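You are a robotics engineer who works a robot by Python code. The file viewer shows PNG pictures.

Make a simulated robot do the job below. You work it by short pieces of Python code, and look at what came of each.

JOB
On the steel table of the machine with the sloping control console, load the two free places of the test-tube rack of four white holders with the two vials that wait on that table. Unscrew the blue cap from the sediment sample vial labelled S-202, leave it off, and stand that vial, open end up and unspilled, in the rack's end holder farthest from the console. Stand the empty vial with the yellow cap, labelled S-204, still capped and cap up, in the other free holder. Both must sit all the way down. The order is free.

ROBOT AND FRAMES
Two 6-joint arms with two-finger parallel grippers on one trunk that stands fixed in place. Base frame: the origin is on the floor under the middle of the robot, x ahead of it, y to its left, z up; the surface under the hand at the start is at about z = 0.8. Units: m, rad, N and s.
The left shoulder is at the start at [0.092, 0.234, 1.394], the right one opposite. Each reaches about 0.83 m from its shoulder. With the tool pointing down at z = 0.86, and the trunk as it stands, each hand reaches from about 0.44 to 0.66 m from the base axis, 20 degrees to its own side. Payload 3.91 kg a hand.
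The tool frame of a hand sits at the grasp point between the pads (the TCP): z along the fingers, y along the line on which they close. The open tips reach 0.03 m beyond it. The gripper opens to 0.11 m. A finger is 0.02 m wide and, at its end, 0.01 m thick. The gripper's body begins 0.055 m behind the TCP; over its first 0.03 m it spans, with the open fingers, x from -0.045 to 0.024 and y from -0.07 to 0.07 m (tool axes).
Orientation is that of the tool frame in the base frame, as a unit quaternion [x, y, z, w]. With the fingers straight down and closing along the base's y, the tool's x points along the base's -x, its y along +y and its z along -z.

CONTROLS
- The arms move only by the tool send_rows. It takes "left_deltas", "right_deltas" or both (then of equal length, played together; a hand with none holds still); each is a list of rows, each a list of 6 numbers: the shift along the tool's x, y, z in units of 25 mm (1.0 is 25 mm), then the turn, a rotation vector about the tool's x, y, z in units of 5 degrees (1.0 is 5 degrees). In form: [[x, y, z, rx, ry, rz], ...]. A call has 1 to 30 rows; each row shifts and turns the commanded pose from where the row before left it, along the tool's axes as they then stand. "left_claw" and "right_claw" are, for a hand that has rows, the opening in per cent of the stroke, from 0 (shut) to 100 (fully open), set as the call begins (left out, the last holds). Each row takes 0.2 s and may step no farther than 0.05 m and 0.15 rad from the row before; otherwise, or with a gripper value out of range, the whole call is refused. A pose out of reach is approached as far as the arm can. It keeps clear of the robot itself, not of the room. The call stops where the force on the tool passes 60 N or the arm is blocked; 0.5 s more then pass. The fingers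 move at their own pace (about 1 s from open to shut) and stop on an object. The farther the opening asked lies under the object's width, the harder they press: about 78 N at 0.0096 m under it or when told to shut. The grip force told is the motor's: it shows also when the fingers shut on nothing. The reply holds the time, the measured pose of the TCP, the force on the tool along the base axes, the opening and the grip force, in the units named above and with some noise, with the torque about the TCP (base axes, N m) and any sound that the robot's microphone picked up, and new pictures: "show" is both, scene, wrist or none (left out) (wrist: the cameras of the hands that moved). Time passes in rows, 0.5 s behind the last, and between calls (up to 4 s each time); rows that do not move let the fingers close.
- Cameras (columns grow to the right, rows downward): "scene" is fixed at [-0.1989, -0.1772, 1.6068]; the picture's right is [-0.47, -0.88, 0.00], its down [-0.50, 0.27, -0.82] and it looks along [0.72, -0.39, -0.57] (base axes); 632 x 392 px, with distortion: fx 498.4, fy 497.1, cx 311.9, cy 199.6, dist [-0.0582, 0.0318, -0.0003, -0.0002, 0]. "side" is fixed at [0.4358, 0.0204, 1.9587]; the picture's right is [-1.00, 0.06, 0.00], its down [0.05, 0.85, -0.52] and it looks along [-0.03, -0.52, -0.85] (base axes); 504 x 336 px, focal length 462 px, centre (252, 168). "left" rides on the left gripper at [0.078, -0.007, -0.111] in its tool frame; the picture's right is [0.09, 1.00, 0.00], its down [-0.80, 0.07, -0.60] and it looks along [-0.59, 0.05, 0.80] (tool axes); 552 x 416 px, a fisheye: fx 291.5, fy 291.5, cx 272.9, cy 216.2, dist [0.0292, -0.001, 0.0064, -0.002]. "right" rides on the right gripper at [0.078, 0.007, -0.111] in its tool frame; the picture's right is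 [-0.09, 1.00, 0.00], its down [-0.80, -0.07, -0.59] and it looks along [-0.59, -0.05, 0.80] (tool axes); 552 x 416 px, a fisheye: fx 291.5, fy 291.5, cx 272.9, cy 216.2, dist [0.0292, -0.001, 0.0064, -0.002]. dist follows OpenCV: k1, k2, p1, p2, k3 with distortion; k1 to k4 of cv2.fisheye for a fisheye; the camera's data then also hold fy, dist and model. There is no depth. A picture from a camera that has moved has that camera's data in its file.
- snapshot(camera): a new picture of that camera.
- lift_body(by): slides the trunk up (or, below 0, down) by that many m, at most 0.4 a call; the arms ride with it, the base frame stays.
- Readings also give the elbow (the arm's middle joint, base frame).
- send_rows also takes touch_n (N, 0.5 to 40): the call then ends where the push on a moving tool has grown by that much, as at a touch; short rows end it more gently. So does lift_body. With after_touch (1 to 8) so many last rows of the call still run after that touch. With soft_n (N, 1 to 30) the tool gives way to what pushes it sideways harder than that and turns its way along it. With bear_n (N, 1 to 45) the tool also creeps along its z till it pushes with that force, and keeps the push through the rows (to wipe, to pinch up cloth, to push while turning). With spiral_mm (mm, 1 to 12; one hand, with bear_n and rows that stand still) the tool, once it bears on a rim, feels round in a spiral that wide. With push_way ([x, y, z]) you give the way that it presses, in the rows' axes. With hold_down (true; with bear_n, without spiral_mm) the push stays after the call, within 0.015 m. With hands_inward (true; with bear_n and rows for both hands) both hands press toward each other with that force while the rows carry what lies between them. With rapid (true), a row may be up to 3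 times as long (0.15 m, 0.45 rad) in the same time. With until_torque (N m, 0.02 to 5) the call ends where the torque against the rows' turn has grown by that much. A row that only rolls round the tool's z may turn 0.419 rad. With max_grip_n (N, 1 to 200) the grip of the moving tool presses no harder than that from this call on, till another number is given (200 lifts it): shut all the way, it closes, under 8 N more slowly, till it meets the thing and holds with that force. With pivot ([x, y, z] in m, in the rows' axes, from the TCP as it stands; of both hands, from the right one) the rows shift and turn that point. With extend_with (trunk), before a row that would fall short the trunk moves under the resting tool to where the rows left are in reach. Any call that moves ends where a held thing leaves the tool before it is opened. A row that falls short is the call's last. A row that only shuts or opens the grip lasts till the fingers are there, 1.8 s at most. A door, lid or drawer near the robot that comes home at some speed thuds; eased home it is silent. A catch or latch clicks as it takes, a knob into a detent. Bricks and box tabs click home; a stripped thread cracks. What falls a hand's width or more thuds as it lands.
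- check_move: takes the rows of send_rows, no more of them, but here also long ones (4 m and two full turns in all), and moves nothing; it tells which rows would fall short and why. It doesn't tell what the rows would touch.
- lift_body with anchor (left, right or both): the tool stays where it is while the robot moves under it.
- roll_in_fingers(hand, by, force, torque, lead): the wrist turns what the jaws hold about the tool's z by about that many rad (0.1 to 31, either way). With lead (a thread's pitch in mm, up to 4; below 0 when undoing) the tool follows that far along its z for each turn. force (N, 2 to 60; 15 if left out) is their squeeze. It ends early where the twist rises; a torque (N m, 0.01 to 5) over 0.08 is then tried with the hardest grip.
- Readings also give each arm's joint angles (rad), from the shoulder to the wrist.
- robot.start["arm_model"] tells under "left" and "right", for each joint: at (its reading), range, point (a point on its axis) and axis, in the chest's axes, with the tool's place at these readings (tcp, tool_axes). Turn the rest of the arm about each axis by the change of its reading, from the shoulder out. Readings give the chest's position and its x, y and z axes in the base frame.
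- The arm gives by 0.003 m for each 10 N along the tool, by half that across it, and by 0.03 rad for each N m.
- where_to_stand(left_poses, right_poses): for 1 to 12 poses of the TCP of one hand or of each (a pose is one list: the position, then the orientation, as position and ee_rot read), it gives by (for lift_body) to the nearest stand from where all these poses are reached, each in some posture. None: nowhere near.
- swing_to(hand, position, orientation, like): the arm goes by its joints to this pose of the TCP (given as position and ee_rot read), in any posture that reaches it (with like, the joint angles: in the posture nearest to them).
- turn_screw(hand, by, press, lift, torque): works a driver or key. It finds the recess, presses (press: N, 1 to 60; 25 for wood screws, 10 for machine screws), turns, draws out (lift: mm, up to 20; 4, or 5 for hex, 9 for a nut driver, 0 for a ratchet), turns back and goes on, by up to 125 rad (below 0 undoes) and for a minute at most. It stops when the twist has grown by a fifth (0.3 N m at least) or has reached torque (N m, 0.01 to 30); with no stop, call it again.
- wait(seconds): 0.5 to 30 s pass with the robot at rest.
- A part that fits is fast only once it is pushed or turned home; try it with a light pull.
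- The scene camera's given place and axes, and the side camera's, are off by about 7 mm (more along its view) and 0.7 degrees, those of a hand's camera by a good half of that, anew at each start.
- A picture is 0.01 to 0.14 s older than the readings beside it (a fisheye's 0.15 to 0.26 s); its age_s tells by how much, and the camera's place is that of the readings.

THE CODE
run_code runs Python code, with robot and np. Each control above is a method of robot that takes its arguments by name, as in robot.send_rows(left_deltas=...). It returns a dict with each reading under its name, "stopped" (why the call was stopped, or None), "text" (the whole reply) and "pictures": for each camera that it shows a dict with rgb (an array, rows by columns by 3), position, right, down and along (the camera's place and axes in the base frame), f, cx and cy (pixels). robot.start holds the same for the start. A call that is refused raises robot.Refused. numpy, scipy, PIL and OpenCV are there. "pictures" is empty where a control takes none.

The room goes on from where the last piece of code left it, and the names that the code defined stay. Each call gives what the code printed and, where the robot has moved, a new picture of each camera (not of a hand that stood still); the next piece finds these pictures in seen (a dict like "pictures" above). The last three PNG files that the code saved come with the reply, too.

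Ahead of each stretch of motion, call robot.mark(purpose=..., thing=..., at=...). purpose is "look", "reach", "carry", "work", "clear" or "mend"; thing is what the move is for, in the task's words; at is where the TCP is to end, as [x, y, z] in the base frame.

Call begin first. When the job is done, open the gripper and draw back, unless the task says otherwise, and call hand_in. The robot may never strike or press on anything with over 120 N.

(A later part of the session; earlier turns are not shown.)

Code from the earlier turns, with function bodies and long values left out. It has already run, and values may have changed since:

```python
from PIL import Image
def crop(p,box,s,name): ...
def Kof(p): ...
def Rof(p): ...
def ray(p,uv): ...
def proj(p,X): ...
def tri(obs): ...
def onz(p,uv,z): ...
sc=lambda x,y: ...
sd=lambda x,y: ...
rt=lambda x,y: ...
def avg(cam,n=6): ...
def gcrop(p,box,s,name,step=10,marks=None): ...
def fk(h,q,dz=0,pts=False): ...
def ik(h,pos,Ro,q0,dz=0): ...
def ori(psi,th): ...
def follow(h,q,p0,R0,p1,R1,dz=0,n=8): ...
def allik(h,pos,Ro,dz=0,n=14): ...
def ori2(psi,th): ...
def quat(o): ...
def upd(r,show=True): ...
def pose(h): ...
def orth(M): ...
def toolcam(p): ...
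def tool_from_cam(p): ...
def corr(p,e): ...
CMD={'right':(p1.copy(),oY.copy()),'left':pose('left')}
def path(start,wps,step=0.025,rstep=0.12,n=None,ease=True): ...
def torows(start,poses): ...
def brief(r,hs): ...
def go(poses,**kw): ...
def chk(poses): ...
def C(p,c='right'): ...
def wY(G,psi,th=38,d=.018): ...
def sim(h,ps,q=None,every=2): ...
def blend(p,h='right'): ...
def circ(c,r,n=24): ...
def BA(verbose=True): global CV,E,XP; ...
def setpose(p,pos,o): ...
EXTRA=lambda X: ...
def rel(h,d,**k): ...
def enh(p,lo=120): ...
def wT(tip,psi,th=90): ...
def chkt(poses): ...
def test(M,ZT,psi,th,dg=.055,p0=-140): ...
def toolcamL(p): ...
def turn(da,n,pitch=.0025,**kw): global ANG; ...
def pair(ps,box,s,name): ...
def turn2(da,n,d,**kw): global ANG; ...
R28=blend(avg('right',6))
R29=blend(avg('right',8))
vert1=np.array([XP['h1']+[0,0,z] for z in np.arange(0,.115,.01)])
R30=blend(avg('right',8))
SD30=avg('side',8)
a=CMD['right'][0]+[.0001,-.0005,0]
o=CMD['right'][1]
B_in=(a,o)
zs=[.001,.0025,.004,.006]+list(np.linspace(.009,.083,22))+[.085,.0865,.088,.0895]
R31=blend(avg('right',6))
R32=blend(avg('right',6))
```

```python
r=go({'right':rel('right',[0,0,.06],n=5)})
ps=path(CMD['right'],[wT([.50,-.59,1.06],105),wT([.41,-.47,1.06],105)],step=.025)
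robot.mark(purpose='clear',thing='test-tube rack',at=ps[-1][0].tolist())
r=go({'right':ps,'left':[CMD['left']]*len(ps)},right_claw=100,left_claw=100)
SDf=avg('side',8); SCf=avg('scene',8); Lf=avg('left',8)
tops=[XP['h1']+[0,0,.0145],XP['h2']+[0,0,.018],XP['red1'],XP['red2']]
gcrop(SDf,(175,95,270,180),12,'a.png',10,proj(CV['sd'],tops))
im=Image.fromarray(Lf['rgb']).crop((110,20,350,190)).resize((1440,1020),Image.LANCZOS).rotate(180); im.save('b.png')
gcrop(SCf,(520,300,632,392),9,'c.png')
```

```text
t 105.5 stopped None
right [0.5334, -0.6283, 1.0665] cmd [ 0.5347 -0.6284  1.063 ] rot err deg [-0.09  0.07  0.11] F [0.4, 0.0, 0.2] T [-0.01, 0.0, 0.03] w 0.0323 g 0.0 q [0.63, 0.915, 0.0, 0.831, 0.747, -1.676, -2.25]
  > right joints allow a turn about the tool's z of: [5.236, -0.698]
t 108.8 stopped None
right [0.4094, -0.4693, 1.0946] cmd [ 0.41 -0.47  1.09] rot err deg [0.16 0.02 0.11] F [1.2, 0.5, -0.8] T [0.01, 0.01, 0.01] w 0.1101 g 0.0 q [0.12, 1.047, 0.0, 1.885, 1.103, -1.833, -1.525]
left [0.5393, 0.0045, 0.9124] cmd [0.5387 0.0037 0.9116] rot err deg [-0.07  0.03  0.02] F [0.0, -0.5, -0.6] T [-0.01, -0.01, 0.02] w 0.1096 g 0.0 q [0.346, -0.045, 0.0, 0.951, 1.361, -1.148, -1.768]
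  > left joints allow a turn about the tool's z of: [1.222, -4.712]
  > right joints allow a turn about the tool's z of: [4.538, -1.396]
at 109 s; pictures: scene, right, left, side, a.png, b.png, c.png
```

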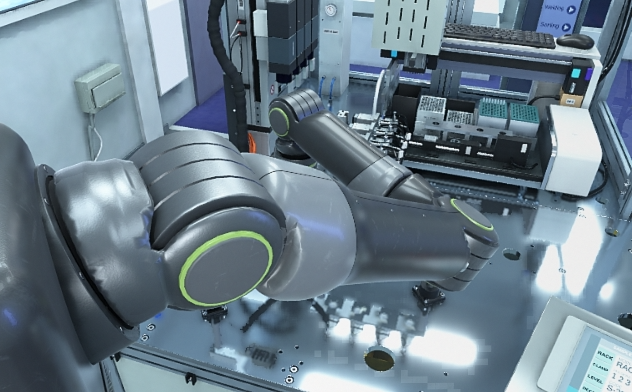

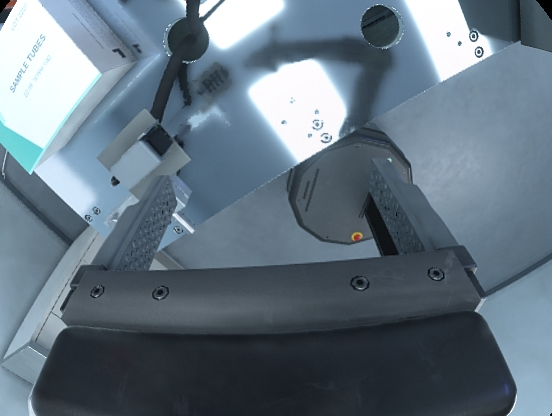

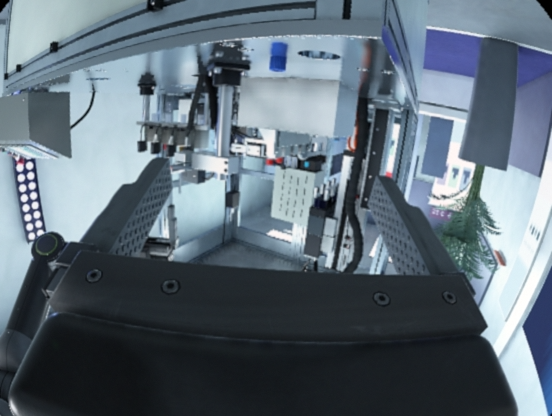

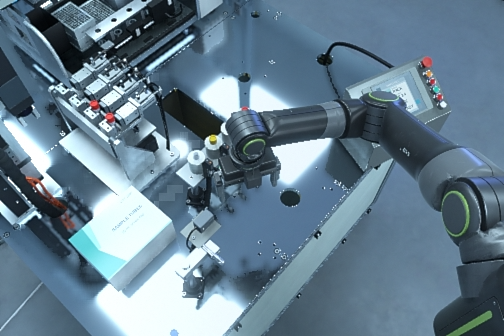

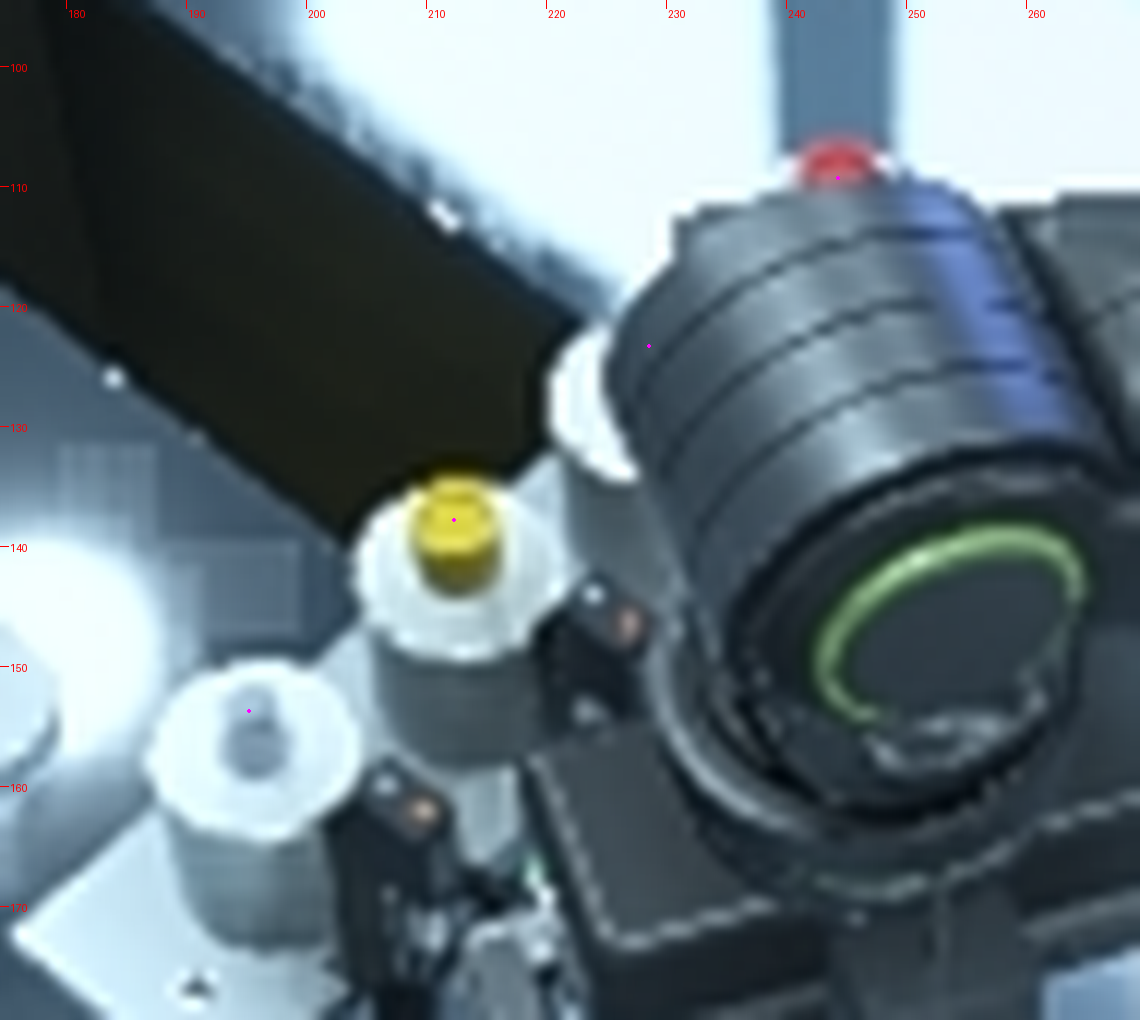

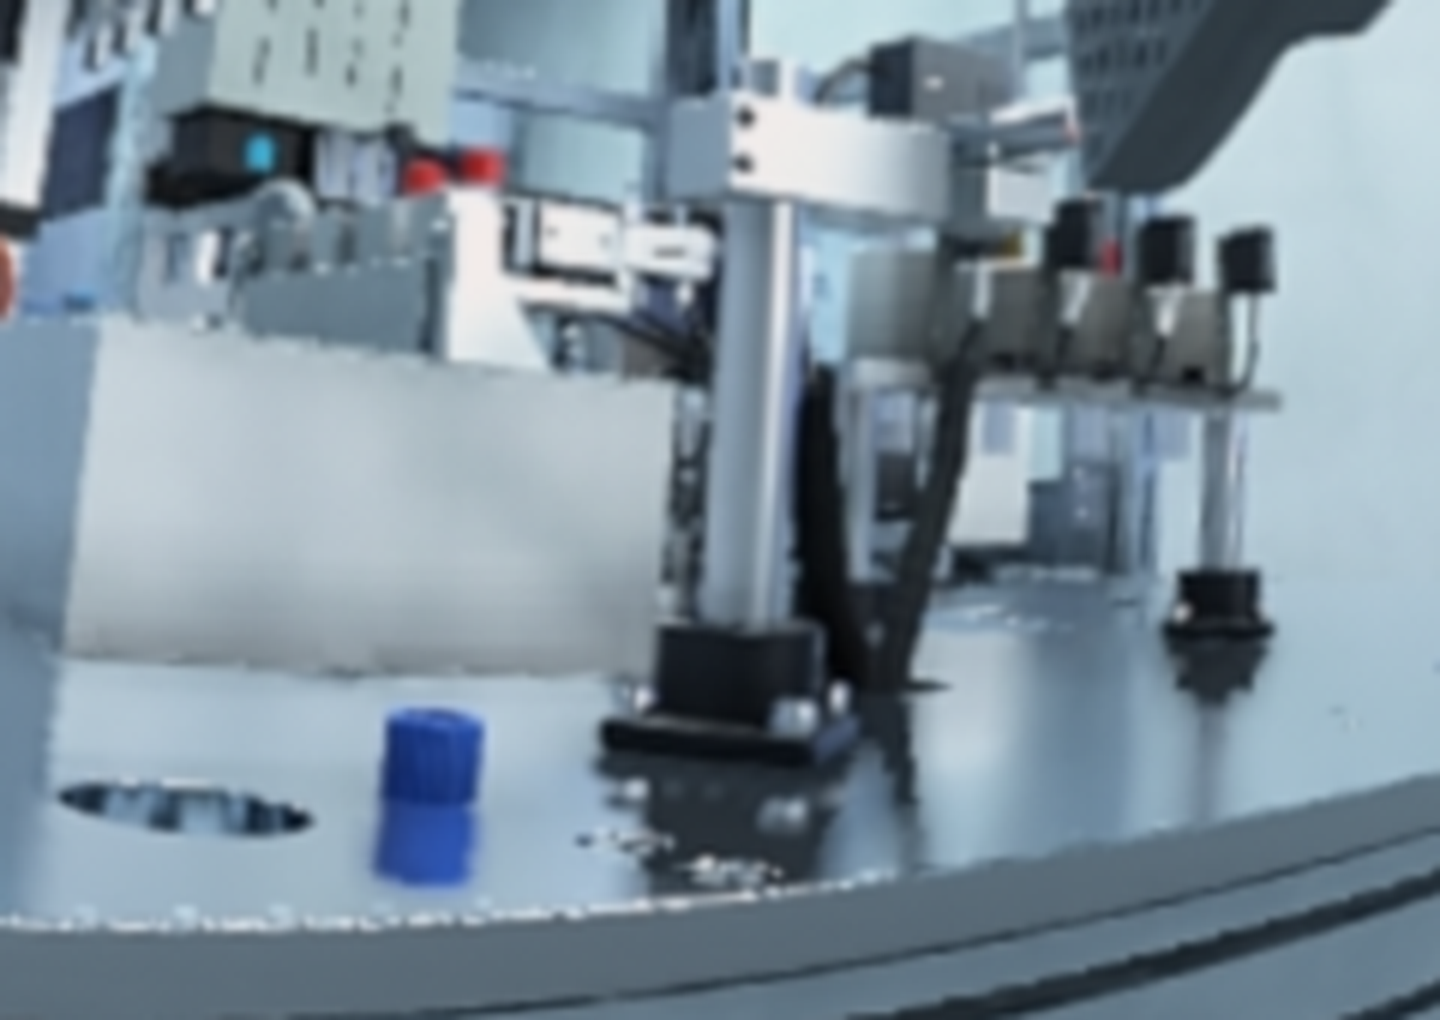

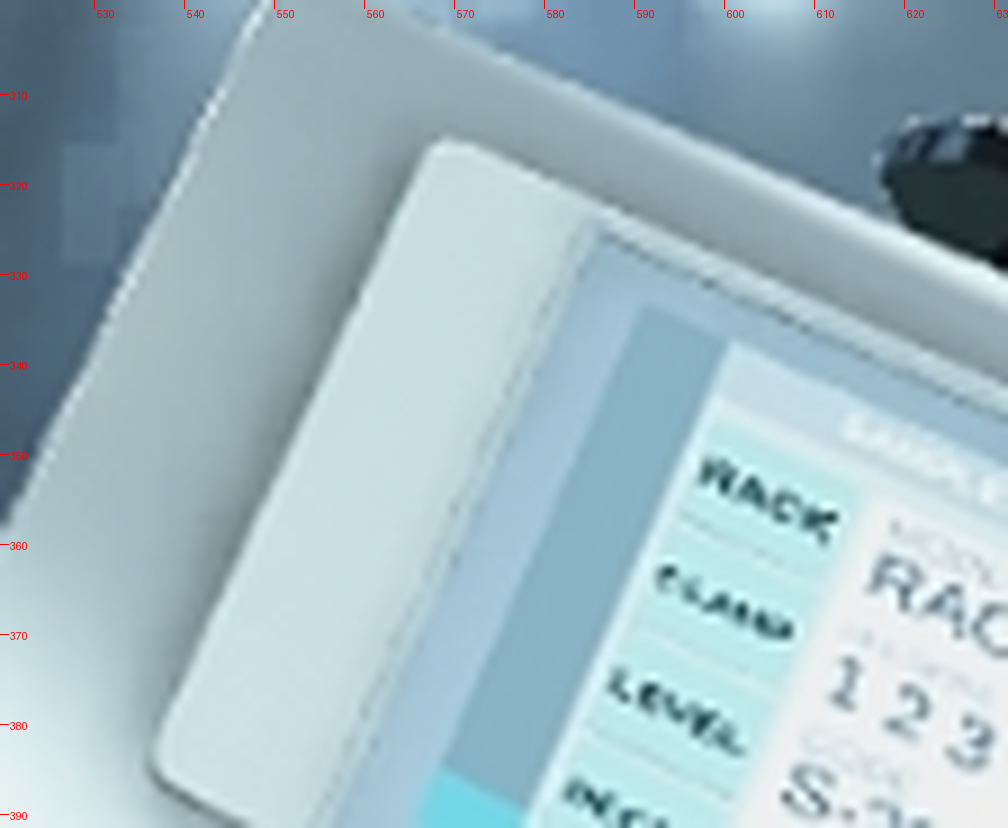

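Request:
hand_in()

```text
Handed in.
```

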